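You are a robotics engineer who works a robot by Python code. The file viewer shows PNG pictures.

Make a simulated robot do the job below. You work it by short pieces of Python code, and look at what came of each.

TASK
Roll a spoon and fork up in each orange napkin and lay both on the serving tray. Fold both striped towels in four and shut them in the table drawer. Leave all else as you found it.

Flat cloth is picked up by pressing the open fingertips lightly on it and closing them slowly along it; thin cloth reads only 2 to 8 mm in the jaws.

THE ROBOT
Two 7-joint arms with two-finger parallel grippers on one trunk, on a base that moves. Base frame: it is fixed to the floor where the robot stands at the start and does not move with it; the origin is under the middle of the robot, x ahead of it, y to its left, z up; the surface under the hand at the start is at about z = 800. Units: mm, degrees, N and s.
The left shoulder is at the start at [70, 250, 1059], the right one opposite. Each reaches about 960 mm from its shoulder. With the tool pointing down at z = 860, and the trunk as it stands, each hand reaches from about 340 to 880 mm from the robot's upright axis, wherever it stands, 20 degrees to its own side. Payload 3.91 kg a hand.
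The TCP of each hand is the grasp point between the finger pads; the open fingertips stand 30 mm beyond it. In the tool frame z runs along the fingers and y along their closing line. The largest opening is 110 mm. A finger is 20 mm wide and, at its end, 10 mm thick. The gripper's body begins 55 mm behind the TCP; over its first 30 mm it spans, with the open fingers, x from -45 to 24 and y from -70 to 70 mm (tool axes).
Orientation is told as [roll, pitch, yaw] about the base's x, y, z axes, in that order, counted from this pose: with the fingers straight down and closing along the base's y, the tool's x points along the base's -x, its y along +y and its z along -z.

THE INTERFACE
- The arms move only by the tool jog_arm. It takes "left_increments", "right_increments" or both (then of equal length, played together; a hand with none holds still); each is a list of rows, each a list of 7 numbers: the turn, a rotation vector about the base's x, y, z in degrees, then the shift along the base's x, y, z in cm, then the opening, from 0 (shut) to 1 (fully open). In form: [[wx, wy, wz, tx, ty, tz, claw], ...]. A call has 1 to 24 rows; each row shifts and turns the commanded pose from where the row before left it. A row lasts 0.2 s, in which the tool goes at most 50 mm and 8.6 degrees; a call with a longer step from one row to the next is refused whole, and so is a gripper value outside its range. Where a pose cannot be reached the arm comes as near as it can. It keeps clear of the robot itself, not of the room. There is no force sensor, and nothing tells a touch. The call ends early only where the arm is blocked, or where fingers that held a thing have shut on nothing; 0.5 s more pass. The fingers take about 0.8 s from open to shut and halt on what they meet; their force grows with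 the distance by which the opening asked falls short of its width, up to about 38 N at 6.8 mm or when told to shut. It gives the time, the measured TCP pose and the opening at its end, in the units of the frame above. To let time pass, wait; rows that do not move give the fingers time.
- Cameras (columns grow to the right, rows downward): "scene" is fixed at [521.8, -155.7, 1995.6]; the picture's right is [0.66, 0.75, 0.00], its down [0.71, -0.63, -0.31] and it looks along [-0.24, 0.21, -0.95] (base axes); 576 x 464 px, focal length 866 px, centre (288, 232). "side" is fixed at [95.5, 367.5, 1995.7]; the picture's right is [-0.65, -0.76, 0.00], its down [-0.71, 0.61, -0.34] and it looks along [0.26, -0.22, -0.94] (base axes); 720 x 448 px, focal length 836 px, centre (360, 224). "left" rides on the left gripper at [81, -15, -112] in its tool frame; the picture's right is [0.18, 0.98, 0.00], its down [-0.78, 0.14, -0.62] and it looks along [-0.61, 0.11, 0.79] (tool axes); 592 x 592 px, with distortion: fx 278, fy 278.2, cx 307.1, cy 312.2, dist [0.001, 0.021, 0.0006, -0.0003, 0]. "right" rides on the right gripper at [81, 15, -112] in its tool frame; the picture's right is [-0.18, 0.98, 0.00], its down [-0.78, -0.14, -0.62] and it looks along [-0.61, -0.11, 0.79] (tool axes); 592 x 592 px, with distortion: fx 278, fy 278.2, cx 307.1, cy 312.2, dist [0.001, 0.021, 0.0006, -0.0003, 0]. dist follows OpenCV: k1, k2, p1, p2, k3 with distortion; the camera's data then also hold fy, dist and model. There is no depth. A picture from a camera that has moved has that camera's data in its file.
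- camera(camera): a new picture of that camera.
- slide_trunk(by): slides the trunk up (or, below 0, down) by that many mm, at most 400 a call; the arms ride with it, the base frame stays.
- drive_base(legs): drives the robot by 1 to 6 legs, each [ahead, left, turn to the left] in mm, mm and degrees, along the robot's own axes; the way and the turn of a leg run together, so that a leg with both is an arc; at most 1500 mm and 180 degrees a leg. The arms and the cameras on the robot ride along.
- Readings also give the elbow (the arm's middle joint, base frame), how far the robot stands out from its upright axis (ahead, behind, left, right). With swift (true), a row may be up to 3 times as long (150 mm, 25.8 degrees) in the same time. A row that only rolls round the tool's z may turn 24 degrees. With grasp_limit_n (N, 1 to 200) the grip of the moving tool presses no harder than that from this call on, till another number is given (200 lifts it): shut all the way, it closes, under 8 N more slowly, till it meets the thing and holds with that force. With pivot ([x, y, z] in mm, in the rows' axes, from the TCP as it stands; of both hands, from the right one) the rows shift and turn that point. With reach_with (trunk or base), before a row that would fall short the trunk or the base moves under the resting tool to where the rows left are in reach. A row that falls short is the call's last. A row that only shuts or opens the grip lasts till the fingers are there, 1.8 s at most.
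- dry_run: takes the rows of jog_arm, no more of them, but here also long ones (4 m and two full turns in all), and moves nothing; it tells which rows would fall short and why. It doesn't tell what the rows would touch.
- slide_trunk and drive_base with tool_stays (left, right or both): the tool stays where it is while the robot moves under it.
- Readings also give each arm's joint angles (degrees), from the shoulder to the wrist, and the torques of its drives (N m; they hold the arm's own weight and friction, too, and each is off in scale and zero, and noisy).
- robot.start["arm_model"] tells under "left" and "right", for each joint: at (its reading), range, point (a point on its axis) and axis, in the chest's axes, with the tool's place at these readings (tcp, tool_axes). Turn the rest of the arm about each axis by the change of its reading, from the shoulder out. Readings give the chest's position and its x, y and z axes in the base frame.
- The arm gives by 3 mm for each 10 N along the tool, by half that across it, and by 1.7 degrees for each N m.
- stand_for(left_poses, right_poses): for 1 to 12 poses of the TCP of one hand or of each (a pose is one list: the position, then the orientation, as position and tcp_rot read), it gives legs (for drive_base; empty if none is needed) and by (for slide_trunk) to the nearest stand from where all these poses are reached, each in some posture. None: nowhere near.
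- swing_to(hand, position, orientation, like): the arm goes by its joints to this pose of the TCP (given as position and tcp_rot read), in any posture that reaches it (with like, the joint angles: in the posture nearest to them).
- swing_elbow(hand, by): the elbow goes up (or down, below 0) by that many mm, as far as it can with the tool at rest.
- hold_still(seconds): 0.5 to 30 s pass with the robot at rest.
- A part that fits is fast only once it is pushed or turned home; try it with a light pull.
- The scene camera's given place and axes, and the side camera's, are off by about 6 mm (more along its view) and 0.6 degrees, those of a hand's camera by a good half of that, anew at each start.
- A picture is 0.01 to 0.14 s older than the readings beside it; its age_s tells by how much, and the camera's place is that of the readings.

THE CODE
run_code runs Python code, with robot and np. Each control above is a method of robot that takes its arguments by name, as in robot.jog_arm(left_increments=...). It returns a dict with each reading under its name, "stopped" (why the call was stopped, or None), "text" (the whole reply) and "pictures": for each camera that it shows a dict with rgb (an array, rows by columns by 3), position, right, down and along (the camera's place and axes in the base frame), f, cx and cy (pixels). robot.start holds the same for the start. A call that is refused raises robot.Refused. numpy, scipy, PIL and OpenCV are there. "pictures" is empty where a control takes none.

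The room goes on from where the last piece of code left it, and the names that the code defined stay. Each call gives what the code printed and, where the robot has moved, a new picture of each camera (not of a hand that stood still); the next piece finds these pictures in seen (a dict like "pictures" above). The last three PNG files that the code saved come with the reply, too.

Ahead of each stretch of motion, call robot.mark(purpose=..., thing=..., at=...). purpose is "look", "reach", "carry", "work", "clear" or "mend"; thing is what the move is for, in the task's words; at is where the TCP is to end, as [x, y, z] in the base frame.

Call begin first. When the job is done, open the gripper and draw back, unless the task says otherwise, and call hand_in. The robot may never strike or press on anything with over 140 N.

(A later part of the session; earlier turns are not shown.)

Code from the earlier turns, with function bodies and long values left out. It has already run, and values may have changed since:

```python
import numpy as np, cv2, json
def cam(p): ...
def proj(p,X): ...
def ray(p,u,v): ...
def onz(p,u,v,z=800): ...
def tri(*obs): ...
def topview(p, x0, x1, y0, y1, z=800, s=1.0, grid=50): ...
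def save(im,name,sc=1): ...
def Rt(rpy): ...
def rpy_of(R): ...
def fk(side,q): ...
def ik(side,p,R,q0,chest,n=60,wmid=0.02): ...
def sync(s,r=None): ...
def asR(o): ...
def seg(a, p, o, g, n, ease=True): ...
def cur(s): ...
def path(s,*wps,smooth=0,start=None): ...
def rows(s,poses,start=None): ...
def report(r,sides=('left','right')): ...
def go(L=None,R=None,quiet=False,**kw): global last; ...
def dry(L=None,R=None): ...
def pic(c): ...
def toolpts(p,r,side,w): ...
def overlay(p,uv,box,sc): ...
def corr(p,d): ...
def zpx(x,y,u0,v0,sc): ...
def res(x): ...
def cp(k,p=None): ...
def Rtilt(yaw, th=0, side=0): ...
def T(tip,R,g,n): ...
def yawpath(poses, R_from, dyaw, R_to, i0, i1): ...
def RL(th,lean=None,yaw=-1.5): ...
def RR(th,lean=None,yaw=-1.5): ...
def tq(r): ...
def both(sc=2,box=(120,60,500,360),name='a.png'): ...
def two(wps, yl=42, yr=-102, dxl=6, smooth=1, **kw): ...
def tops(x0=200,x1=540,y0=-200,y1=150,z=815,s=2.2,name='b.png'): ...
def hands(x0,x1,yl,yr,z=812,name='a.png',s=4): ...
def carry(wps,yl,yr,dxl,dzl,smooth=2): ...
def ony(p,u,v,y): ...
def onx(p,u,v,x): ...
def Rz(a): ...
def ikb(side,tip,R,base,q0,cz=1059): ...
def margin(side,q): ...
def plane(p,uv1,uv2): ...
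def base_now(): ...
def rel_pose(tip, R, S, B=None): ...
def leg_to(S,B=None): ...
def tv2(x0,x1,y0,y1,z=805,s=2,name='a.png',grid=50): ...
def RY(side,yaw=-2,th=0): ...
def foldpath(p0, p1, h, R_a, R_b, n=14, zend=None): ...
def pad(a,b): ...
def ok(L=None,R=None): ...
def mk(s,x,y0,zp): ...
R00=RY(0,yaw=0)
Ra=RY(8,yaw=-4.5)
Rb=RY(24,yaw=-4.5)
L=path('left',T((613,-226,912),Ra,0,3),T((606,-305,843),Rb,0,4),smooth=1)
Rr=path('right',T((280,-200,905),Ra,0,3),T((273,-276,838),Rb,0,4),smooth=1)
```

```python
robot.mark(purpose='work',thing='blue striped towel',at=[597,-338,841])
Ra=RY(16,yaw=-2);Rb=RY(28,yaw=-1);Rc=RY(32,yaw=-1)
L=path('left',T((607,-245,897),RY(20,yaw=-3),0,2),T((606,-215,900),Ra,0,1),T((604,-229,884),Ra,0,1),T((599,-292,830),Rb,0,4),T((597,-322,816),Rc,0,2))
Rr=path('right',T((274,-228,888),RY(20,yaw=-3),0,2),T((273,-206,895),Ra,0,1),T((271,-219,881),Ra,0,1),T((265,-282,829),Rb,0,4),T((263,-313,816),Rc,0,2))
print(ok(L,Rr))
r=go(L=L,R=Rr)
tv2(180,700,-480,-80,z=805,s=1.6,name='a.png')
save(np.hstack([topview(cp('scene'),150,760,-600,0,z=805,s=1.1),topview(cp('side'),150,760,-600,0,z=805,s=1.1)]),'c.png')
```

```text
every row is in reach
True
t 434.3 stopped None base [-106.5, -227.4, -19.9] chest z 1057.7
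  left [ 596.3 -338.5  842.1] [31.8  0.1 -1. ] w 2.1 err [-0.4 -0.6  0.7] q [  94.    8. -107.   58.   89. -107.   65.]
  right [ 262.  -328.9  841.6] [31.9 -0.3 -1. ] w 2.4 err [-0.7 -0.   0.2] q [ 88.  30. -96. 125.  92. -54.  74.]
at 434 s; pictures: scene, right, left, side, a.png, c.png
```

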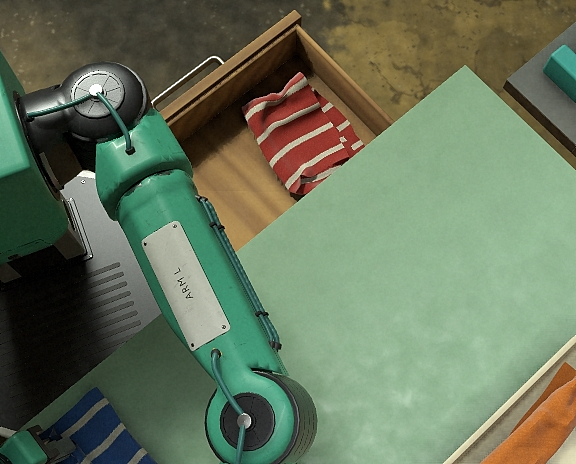

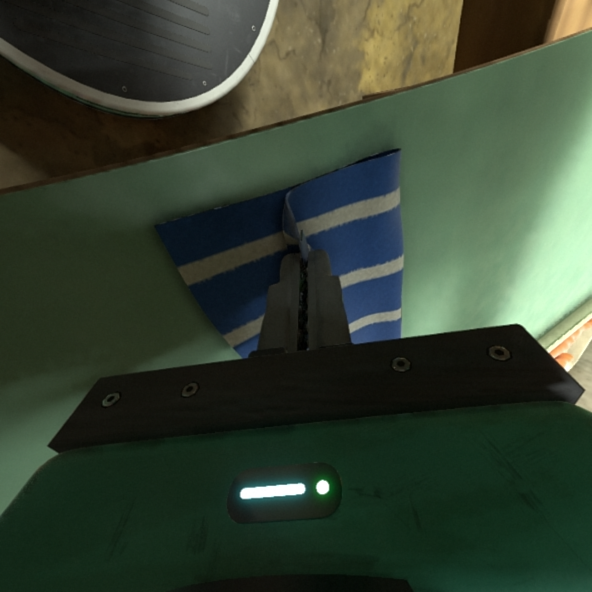

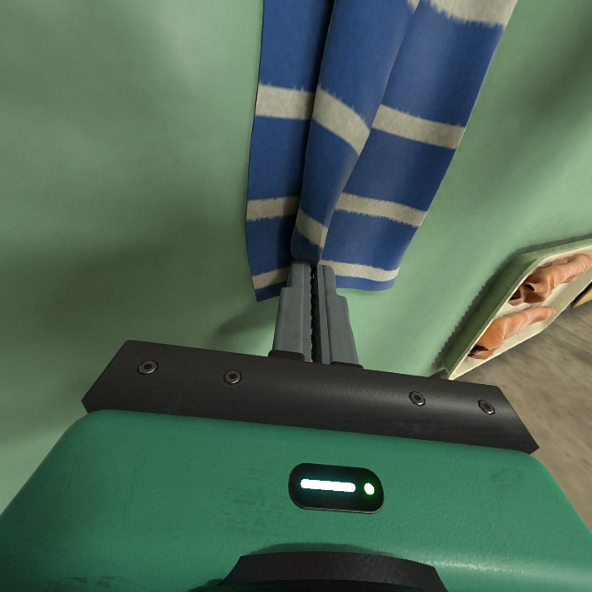

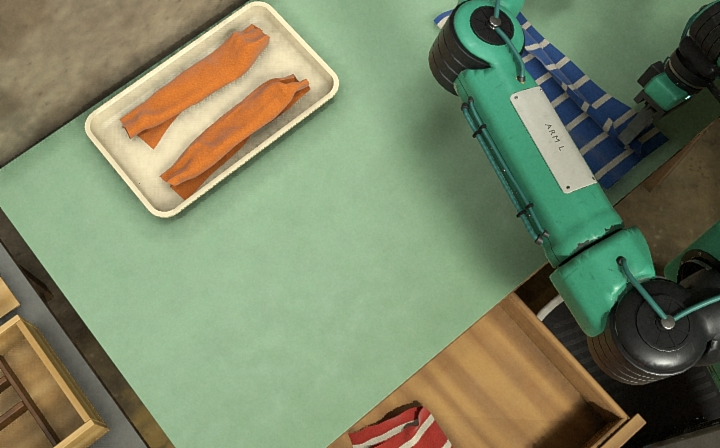

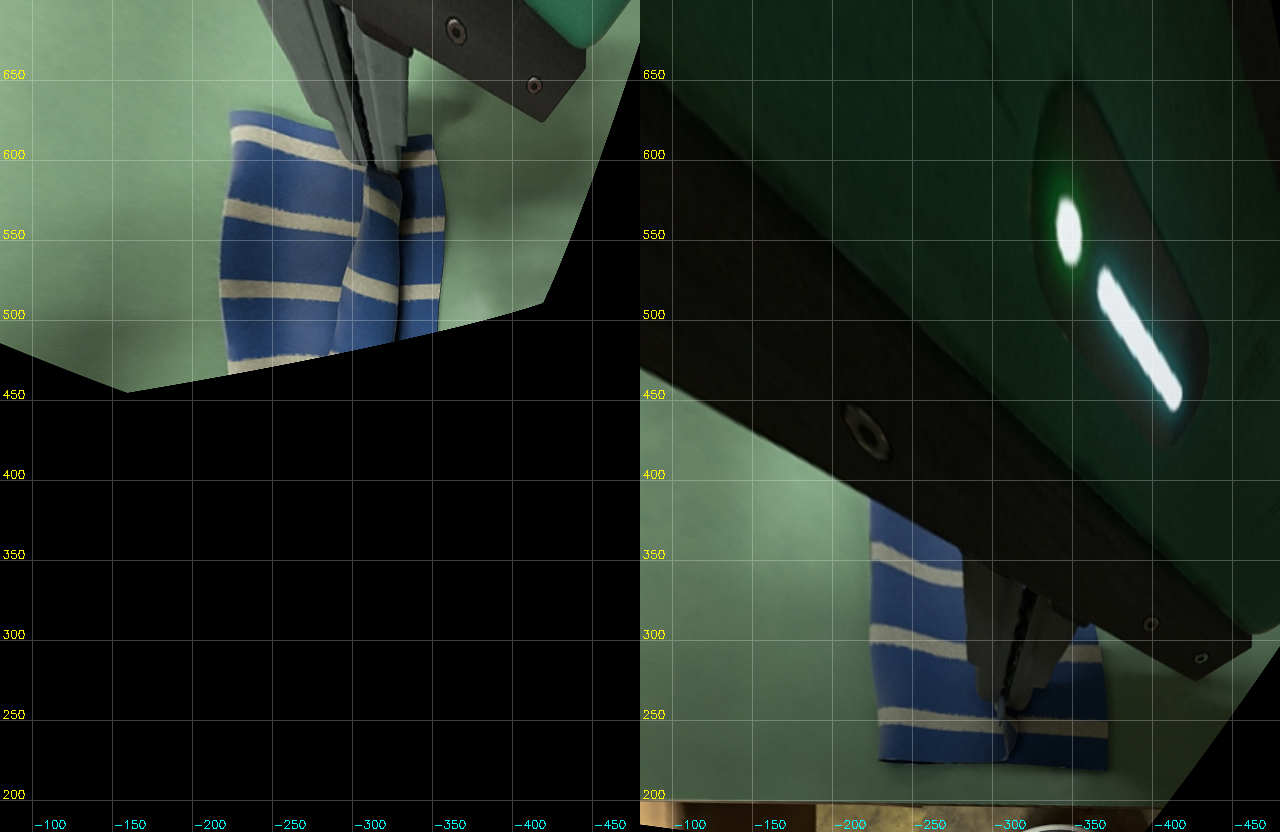

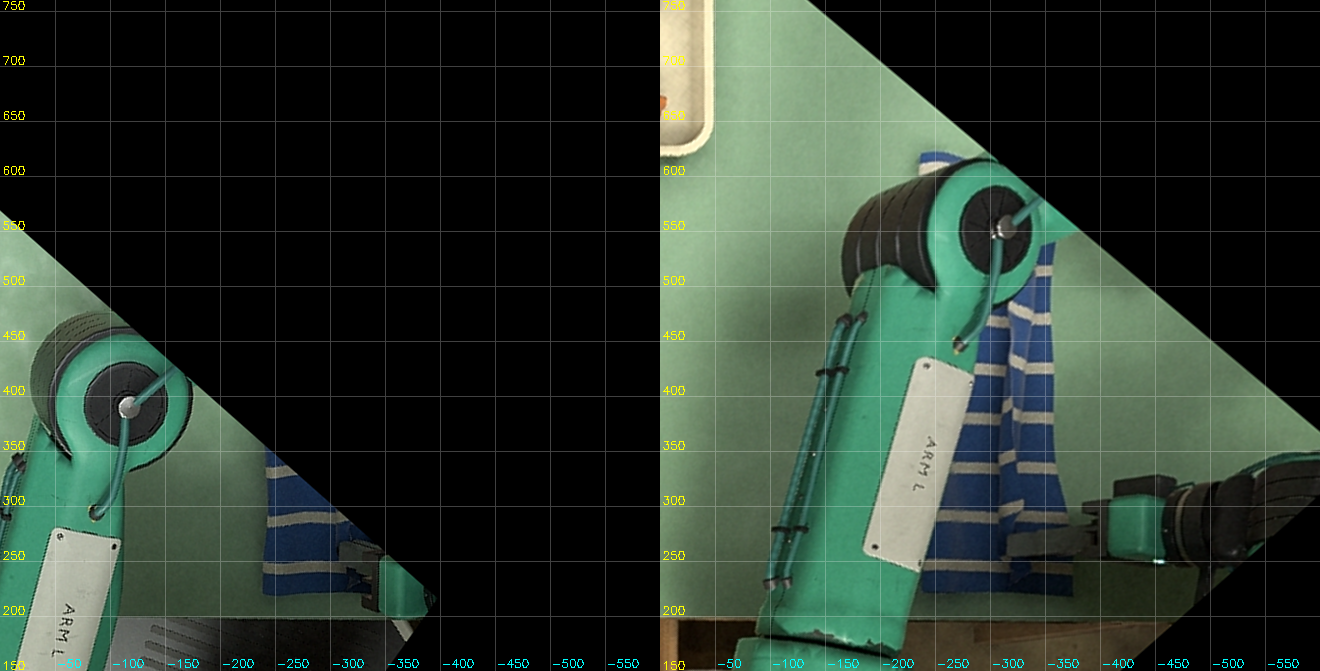

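```python
robot.mark(purpose='clear',thing='blue striped towel',at=[597,-425,900])
L=path('left',T((597,-328,815),Rc,0,1),T((597,-331,814),Rc,16,2),T((597,-352,813),Rc,16,2),T((597,-380,818),Rc,16,2),T((597,-410,870),RY(24,yaw=-1),20,2))
Rr=path('right',T((264,-320,815),Rc,0,1),T((264,-323,814),Rc,16,2),T((264,-345,813),Rc,16,2),T((265,-375,818),Rc,16,2),T((270,-408,870),RY(24,yaw=-1),20,2))
print(ok(L,Rr))
r=go(L=L,R=Rr)
tv2(180,700,-480,-80,z=805,s=1.6,name='a.png')
save(np.hstack([topview(cp('scene'),150,760,-600,0,z=805,s=1.1),topview(cp('side'),150,760,-600,0,z=805,s=1.1)]),'c.png')
```

```text
every row is in reach
True
t 437.4 stopped None base [-106.5, -227.4, -20.0] chest z 1062.5
  left [ 596.2 -421.8  897.8] [23.9  0.  -0.8] w 20.4 err [-0.6  0.4  0.4] q [  95.   -1. -101.   43.   90. -107.   61.]
  right [ 269.7 -418.7  898.3] [24.   0.1 -1.1] w 18.9 err [-0.1  1.5  0.9] q [ 95.  40. -93. 125. 103. -66.  64.]
code1:46: RuntimeWarning: overflow encountered in cast
  uv=proj(p,X).reshape(H,W,2).astype(np.float32)
at 437 s; pictures: scene, right, left, side, a.png, c.png
```

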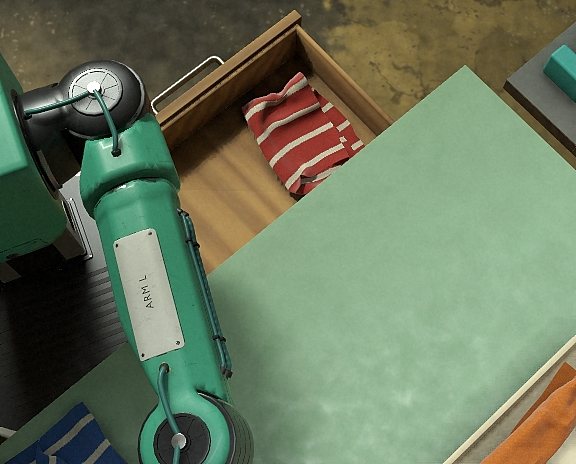

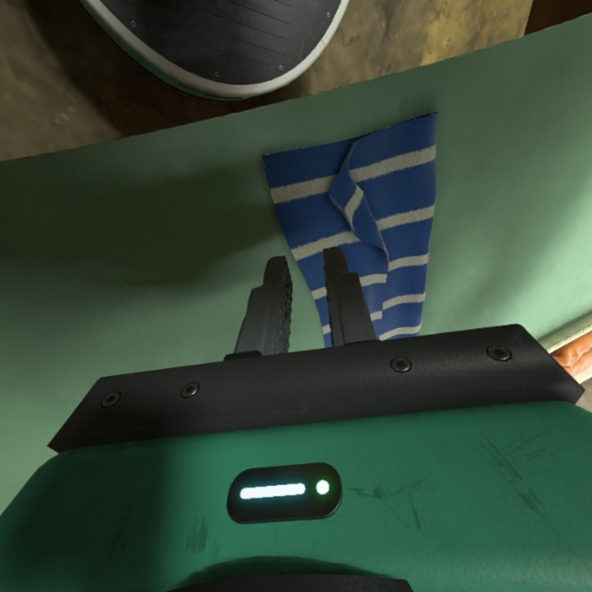

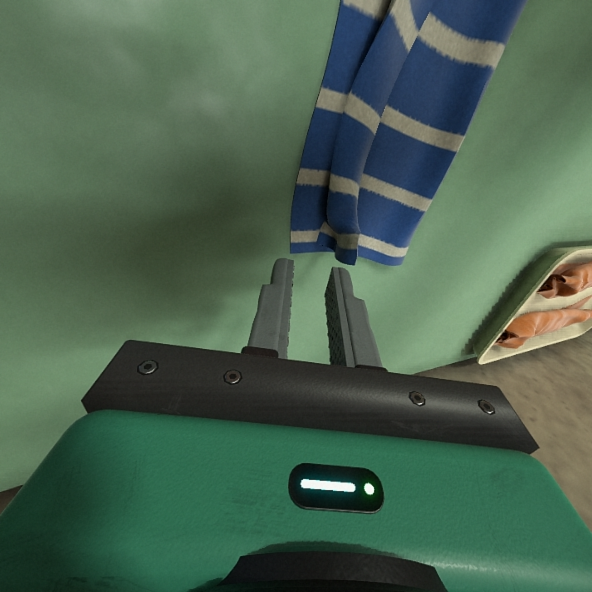

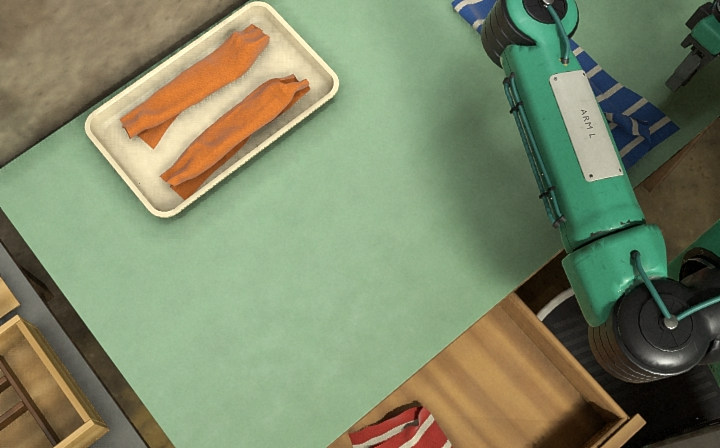

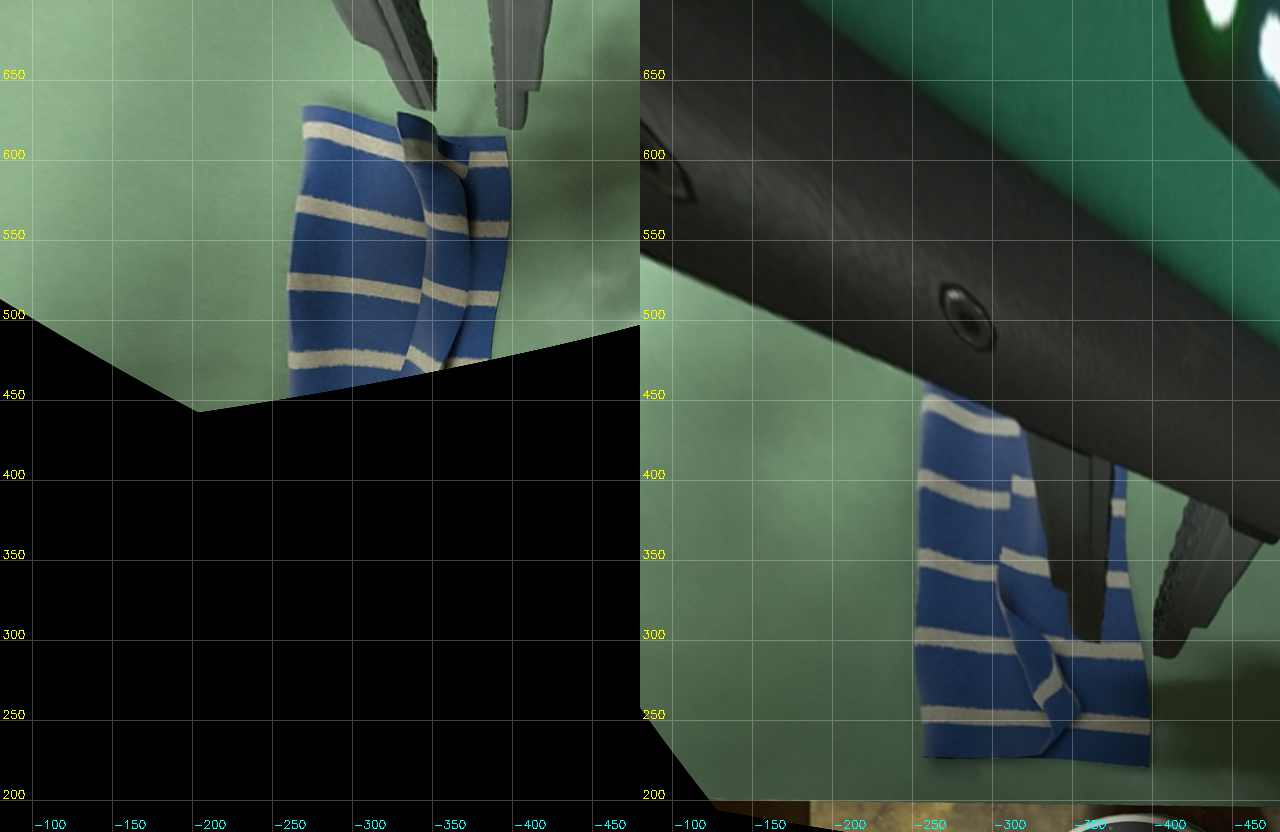

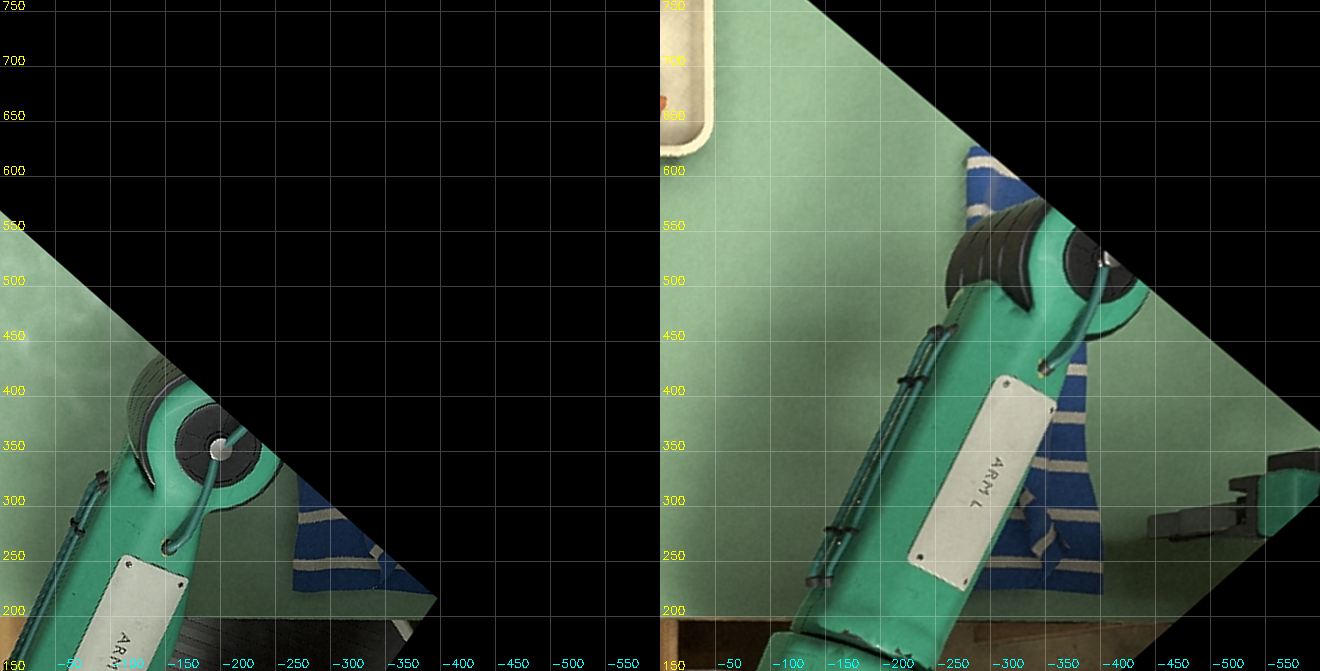

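```python
save(cp('right')['rgb'][90:370,230:470],'a.png',4)
save(cp('left')['rgb'][0:290,260:550],'b.png',3.5)
save(cp('side')['rgb'][0:200,440:720],'c.png',4)
```

```text
at 437 s; pictures: a.png, b.png, c.png
```

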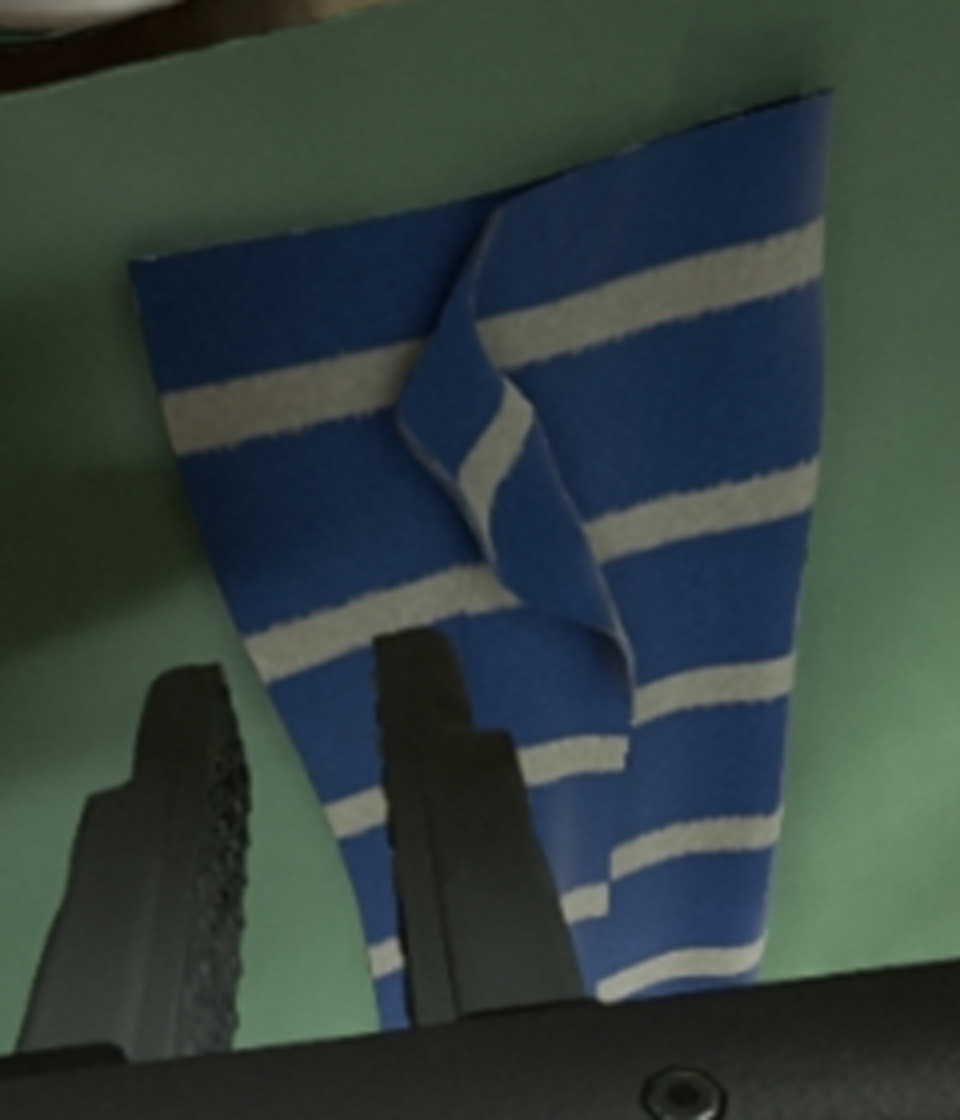

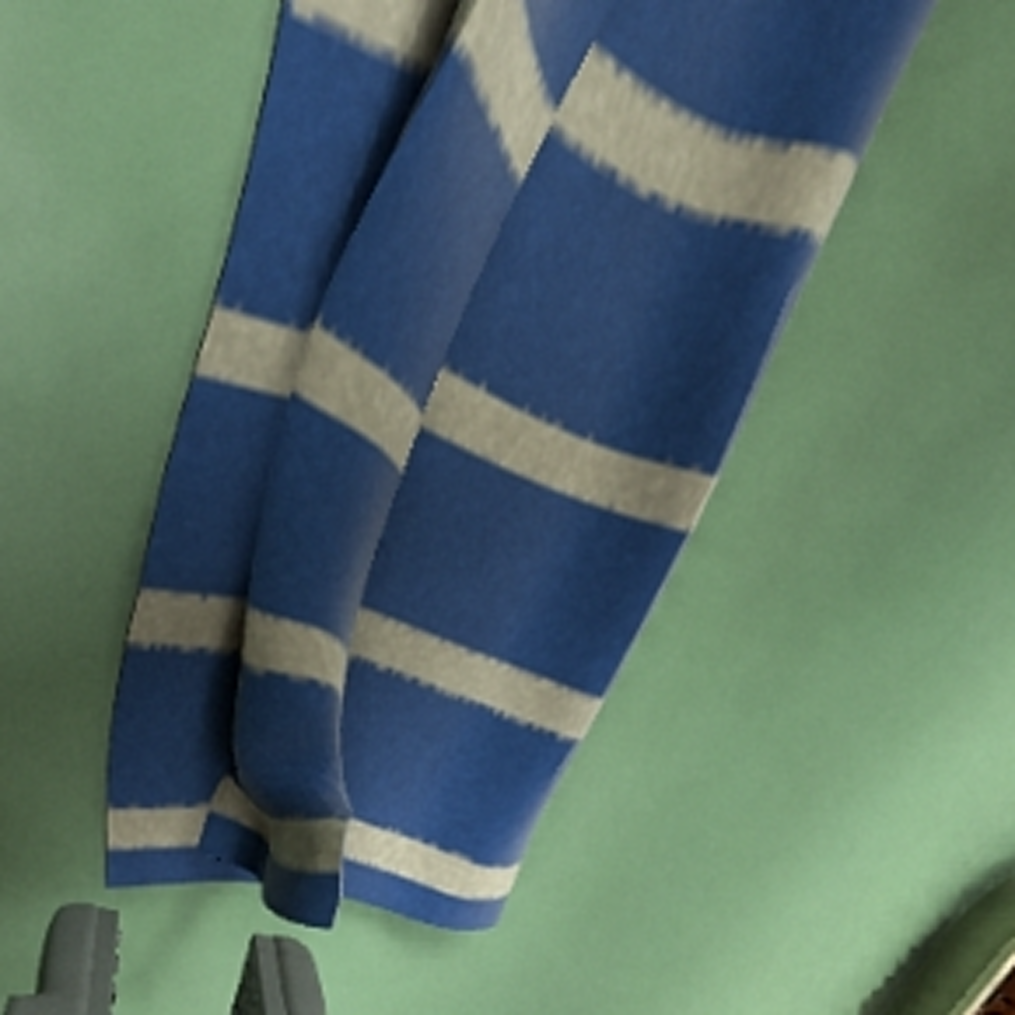

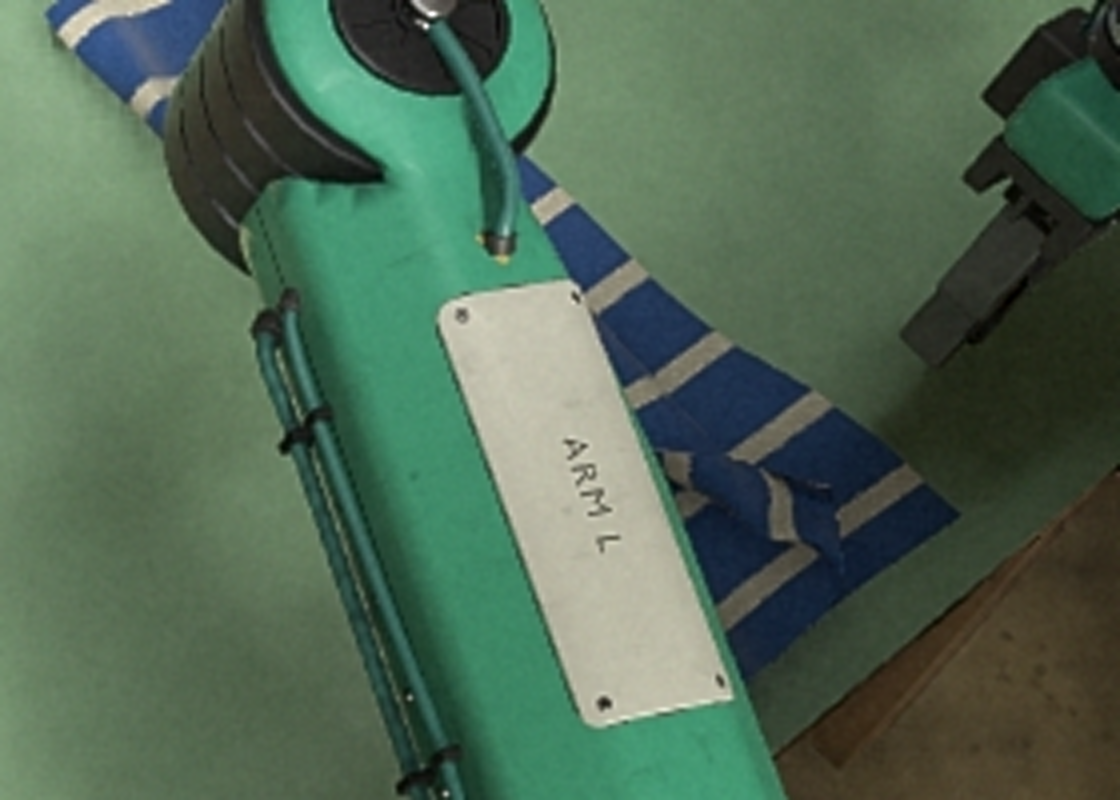

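```python
robot.mark(purpose='mend',thing='blue striped towel',at=[570,-279,855])
Rq=RY(-3.5,yaw=0)
L=path('left',T((580,-310,868),RY(3,yaw=0),34,3),T((570,-279,850),Rq,34,1),T((570,-279,825),Rq,34,2),smooth=1)
Rr=path('right',T((285,-300,868),RY(3,yaw=0),34,3),T((290,-267,850),Rq,34,1),T((290,-267,825),Rq,34,2),smooth=1)
print(ok(L,Rr))
r=go(L=L,R=Rr)
tv2(180,700,-480,-80,z=808,s=1.6,name='a.png')
```

```text
every row is in reach
True
t 439.8 stopped None base [-106.5, -227.3, -20.0] chest z 1059.0
  left [ 570.6 -277.3  854.9] [-3.5 -0.1  0. ] w 34.5 err [ 0.6 -0.1 -0. ] q [ 91.  36. -93.  88.  91. -84.  72.]
  right [ 290.6 -264.3  855.6] [-3.2  0.1  0. ] w 33.9 err [0.6 0.9 0.7] q [ 102.    2. -102.  110.   97.  -79.   87.]
at 440 s; pictures: scene, right, left, side, a.png
```

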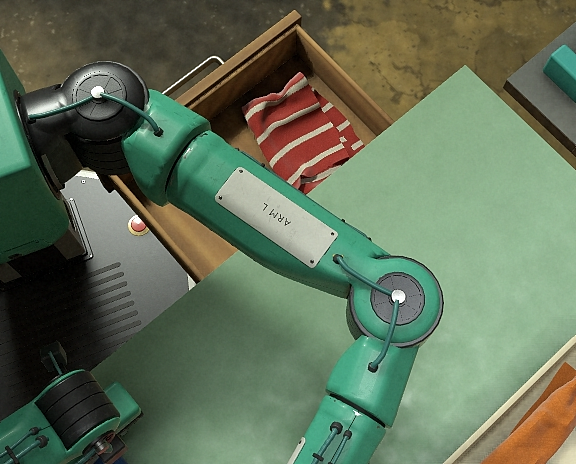

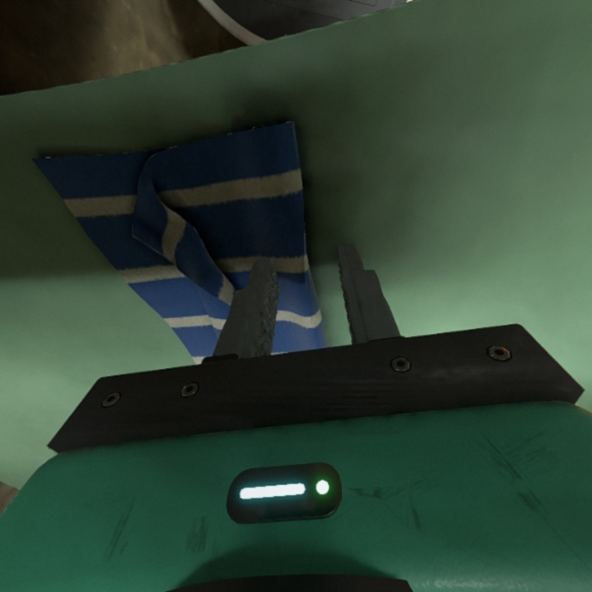

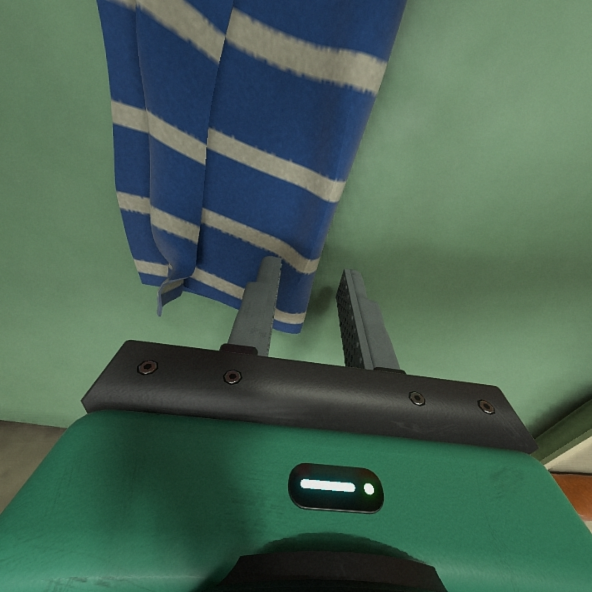

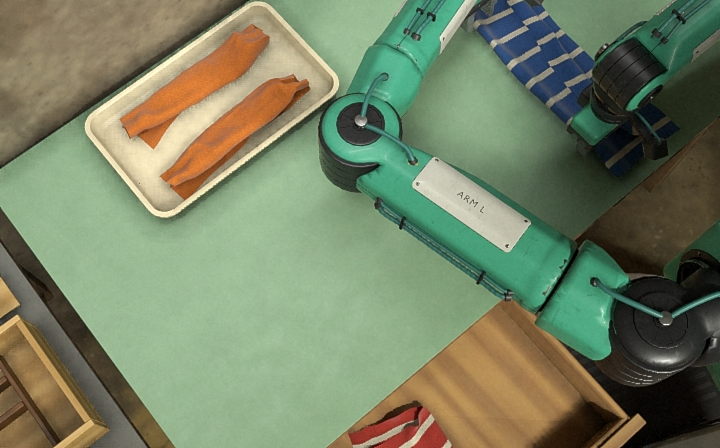

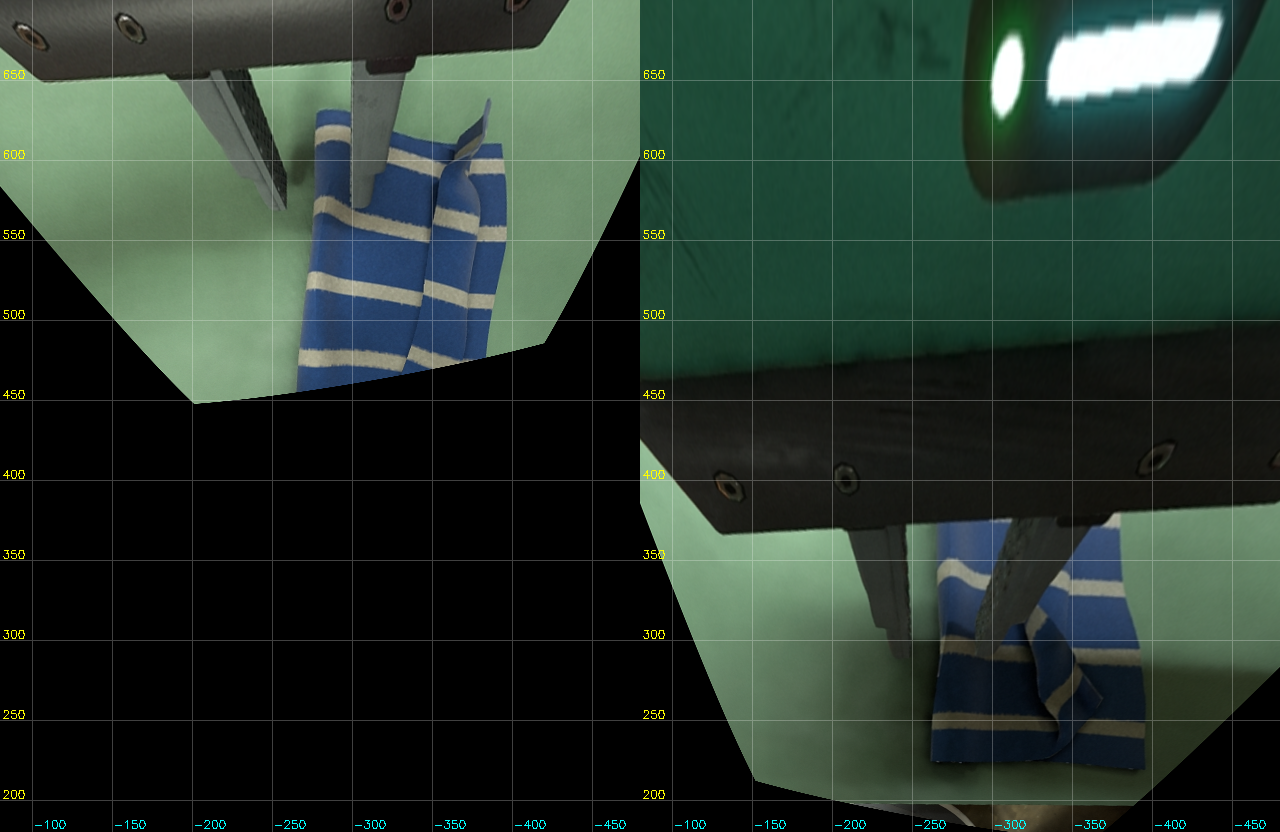

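```python
Rq2=RY(-8,yaw=-2);Rq=RY(-3.5,yaw=-2)
L=path('left',T((570,-286,812),Rq,34,1),T((570,-286,801.5),Rq,34,2),T((569.5,-300,801),Rq2,0,8),T((569.5,-300,801),Rq2,0,1))
Rr=path('right',T((288,-274,812),Rq,34,1),T((288,-274,801.2),Rq,34,2),T((287.5,-288,800.7),Rq2,0,8),T((287.5,-288,800.7),Rq2,0,1))
r=go(L=L,R=Rr)
both(2,(150,100,450,380),'a.png')
```

```text
t 442.3 stopped None base [-106.5, -227.3, -19.9] chest z 1062.7
  left [ 569.7 -294.4  832.8] [-8.1 -0.2 -1.9] w 2.1 err [0.1 1.4 2.1] q [ 87.  36. -91.  88.  90. -79.  70.]
  right [ 287.5 -281.3  832.9] [-7.7 -0.2 -2. ] w 2.1 err [-0.1  2.5  2.5] q [ 101.    1. -105.  111.   95.  -80.   89.]
at 442 s; pictures: scene, right, left, side, a.png
```

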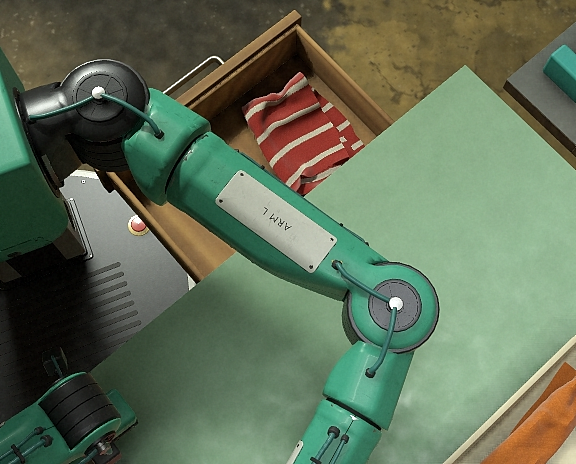

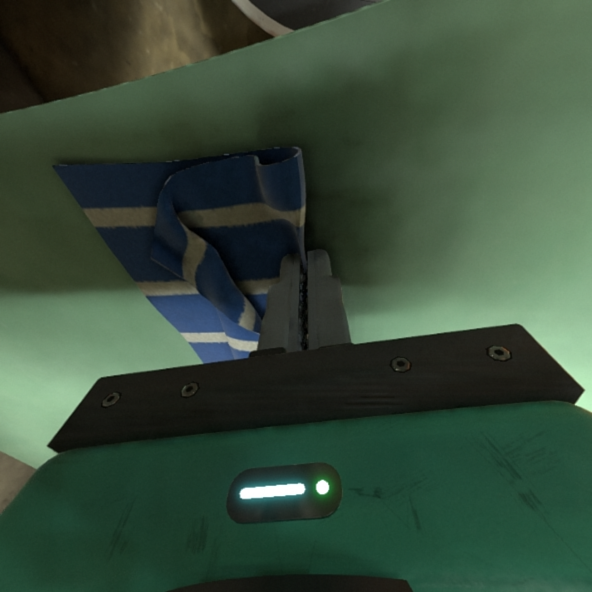

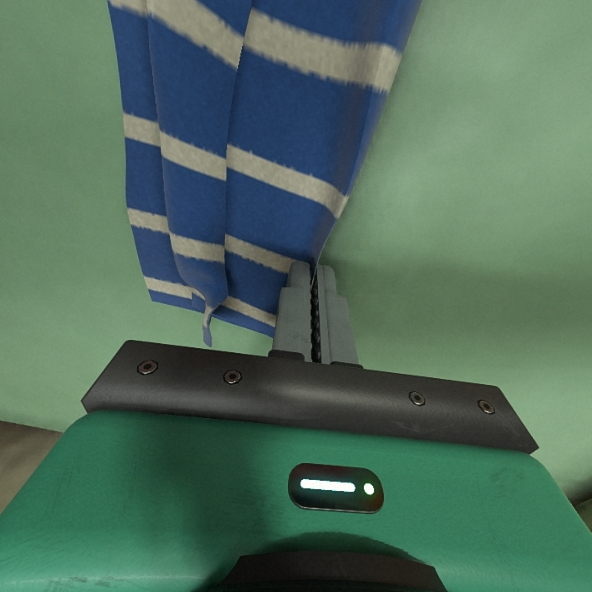

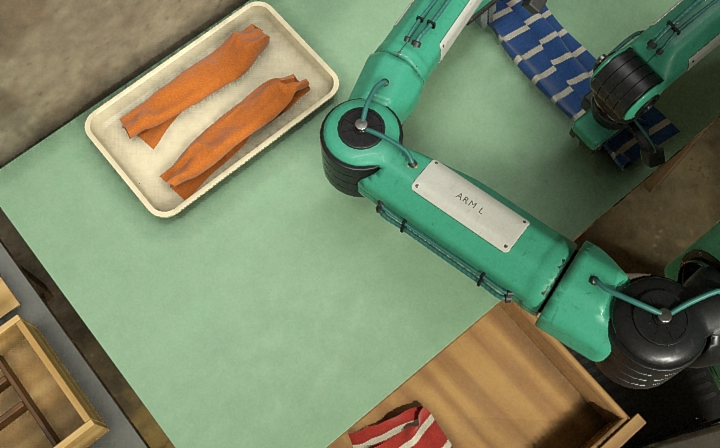

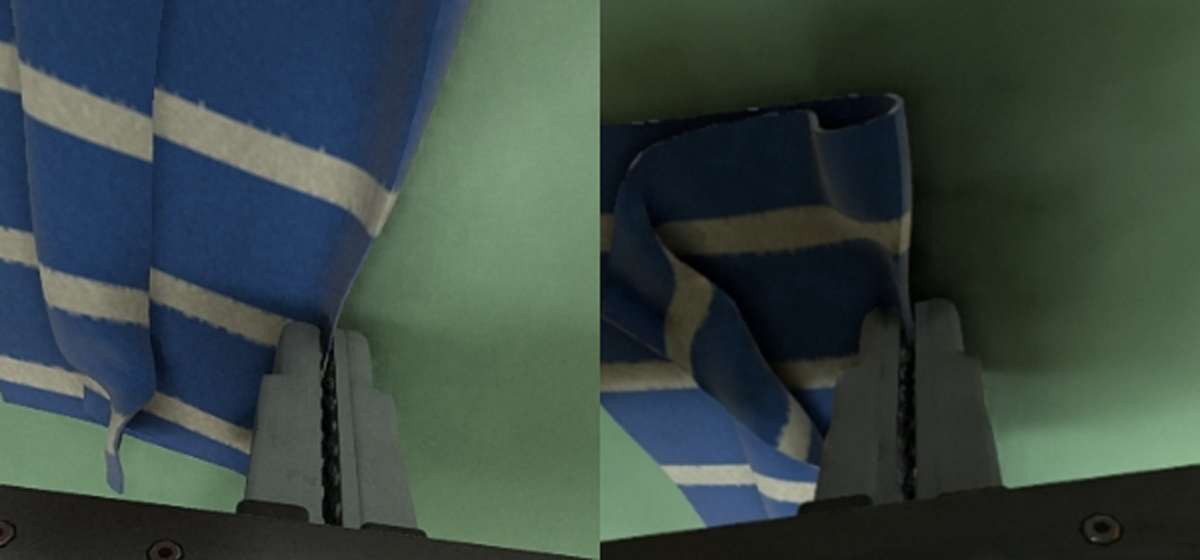

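```python
robot.mark(purpose='mend',thing='blue striped towel',at=[582,-345,990])
Rv=RY(0,yaw=-1)
L=path('left',T((570,-302,825),RY(-6,yaw=-2),0,2),T((577,-335,900),RY(-2,yaw=-1),0,3),T((584,-345,960),Rv,0,3),smooth=1)
Rr=path('right',T((287,-290,825),RY(-6,yaw=-2),0,2),T((293,-328,900),RY(-2,yaw=-1),0,3),T((300,-342,960),Rv,0,3),smooth=1)
print(ok(L,Rr))
r=go(L=L,R=Rr)
both(2,(130,0,480,380),'a.png')
save(cp('side')['rgb'][0:200,440:720],'c.png',4)
```

```text
every row is in reach
True
t 444.7 stopped None base [-106.5, -227.4, -20.0] chest z 1062.6
  left [ 584.3 -345.4  990.3] [-0.1 -0.1 -1. ] w 2.1 err [ 0.3 -0.4  0.3] q [100.  24. -89.  74.  98. -97.  69.]
  right [ 300.1 -341.3  990.6] [-0.3  0.  -0.8] w 2.1 err [0.1 0.7 0.6] q [110.  16. -91. 112. 109. -87.  77.]
at 445 s; pictures: scene, right, left, side, a.png, c.png
```

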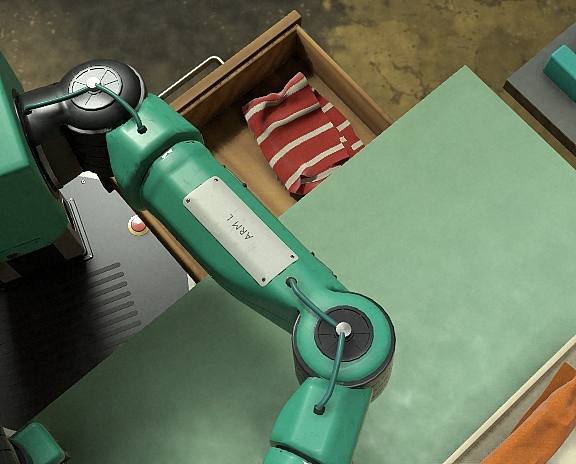

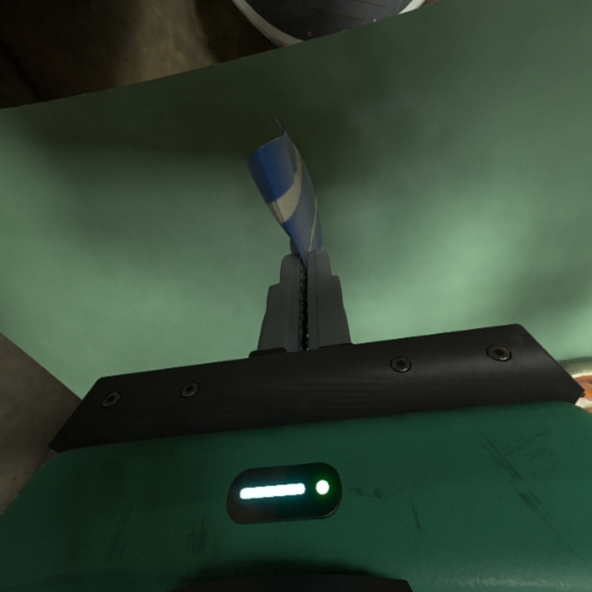

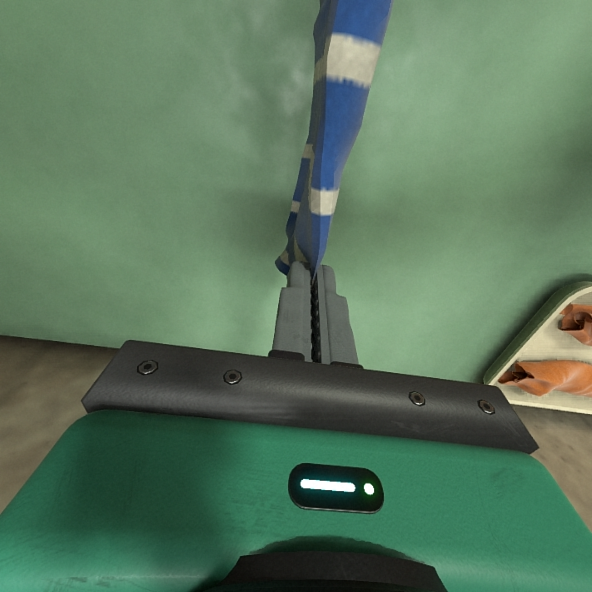

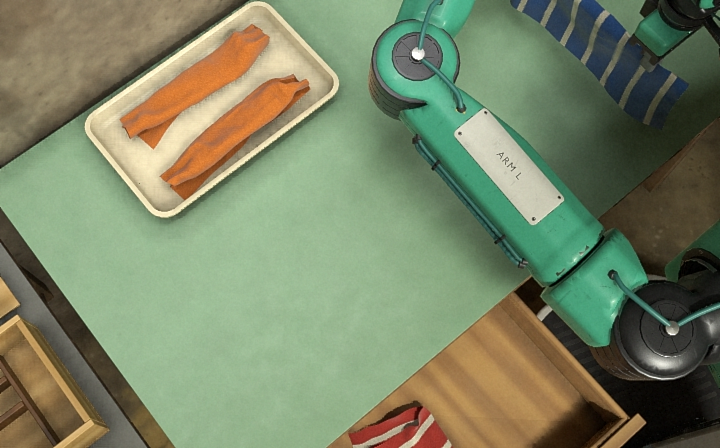

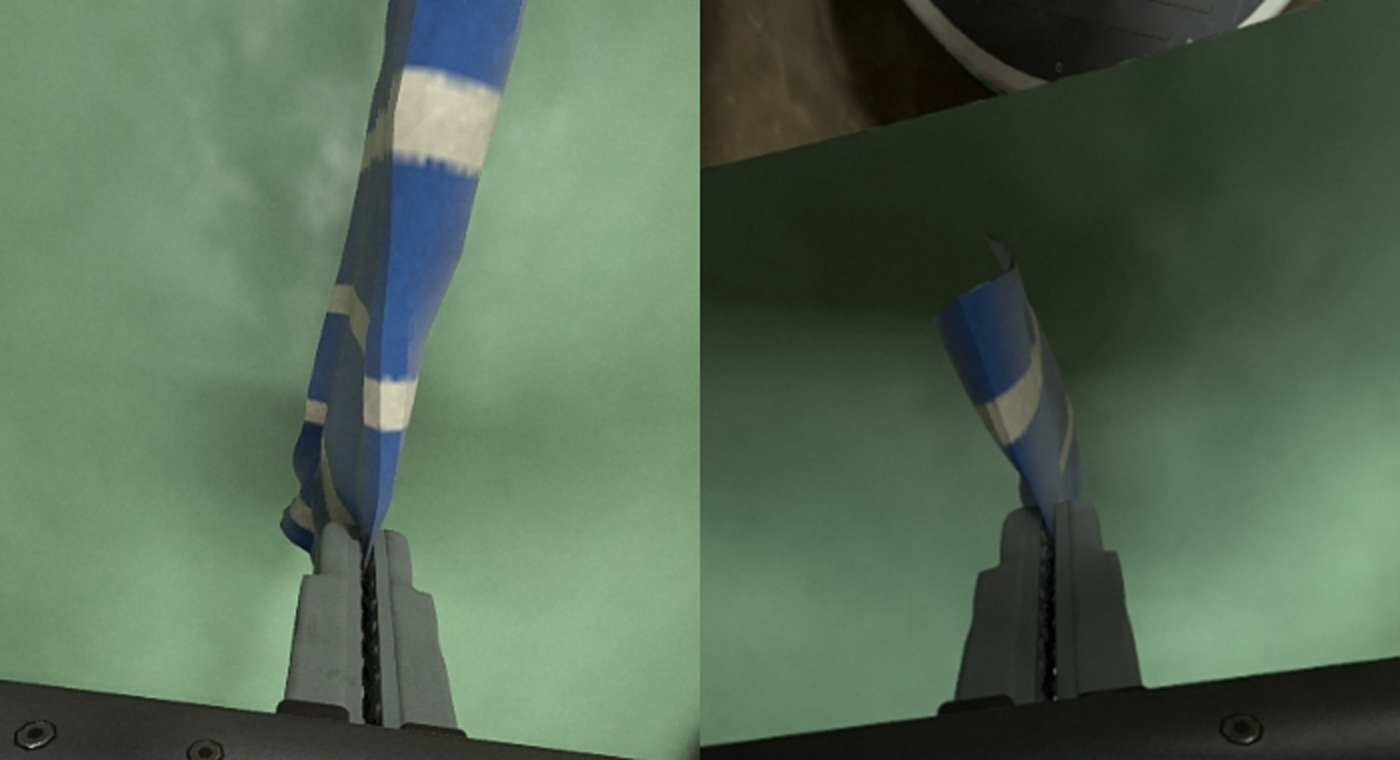

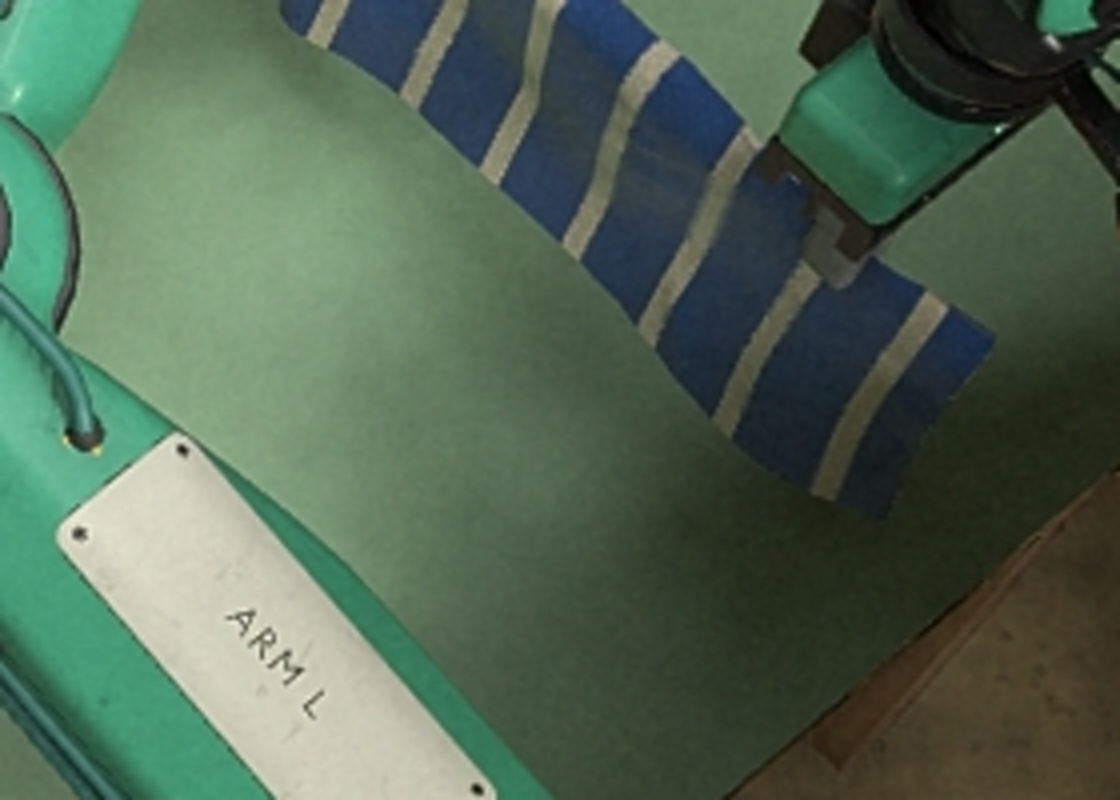

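```python
robot.mark(purpose='mend',thing='blue striped towel',at=[588,-190,840])
Rw=RY(-25,yaw=0)
L=path('left',T((586,-300,925),RY(-6,yaw=0),0,2),T((588,-250,875),RY(-15,yaw=0),0,3),T((588,-210,828),RY(-22,yaw=0),0,3),T((588,-195,813),Rw,0,2),smooth=1)
Rr=path('right',T((302,-298,925),RY(-6,yaw=0),0,2),T((304,-249,875),RY(-15,yaw=0),0,3),T((304,-210,828),RY(-22,yaw=0),0,3),T((304,-195,813),Rw,0,2),smooth=1)
print(ok(L,Rr))
r=go(L=L,R=Rr)
tv2(180,700,-480,-80,z=807,s=1.6,name='a.png')
save(np.hstack([topview(cp('scene'),150,760,-600,0,z=805,s=1.1),topview(cp('side'),150,760,-600,0,z=805,s=1.1)]),'c.png')
```

```text
every row is in reach
True
t 448.0 stopped None base [-106.5, -227.4, -20.0] chest z 1062.9
  left [ 588.1 -182.2  840.3] [-24.9   0.1  -0.1] w 2.1 err [0.1 0.1 0.1] q [ 80.  55. -84.  95.  98. -68.  56.]
  right [ 304.6 -181.1  840.6] [-24.8  -0.1   0.1] w 2.1 err [0.6 1.2 0.4] q [ 105.  -22. -107.   90.  104.  -92.   87.]
at 448 s; pictures: scene, right, left, side, a.png, c.png
```

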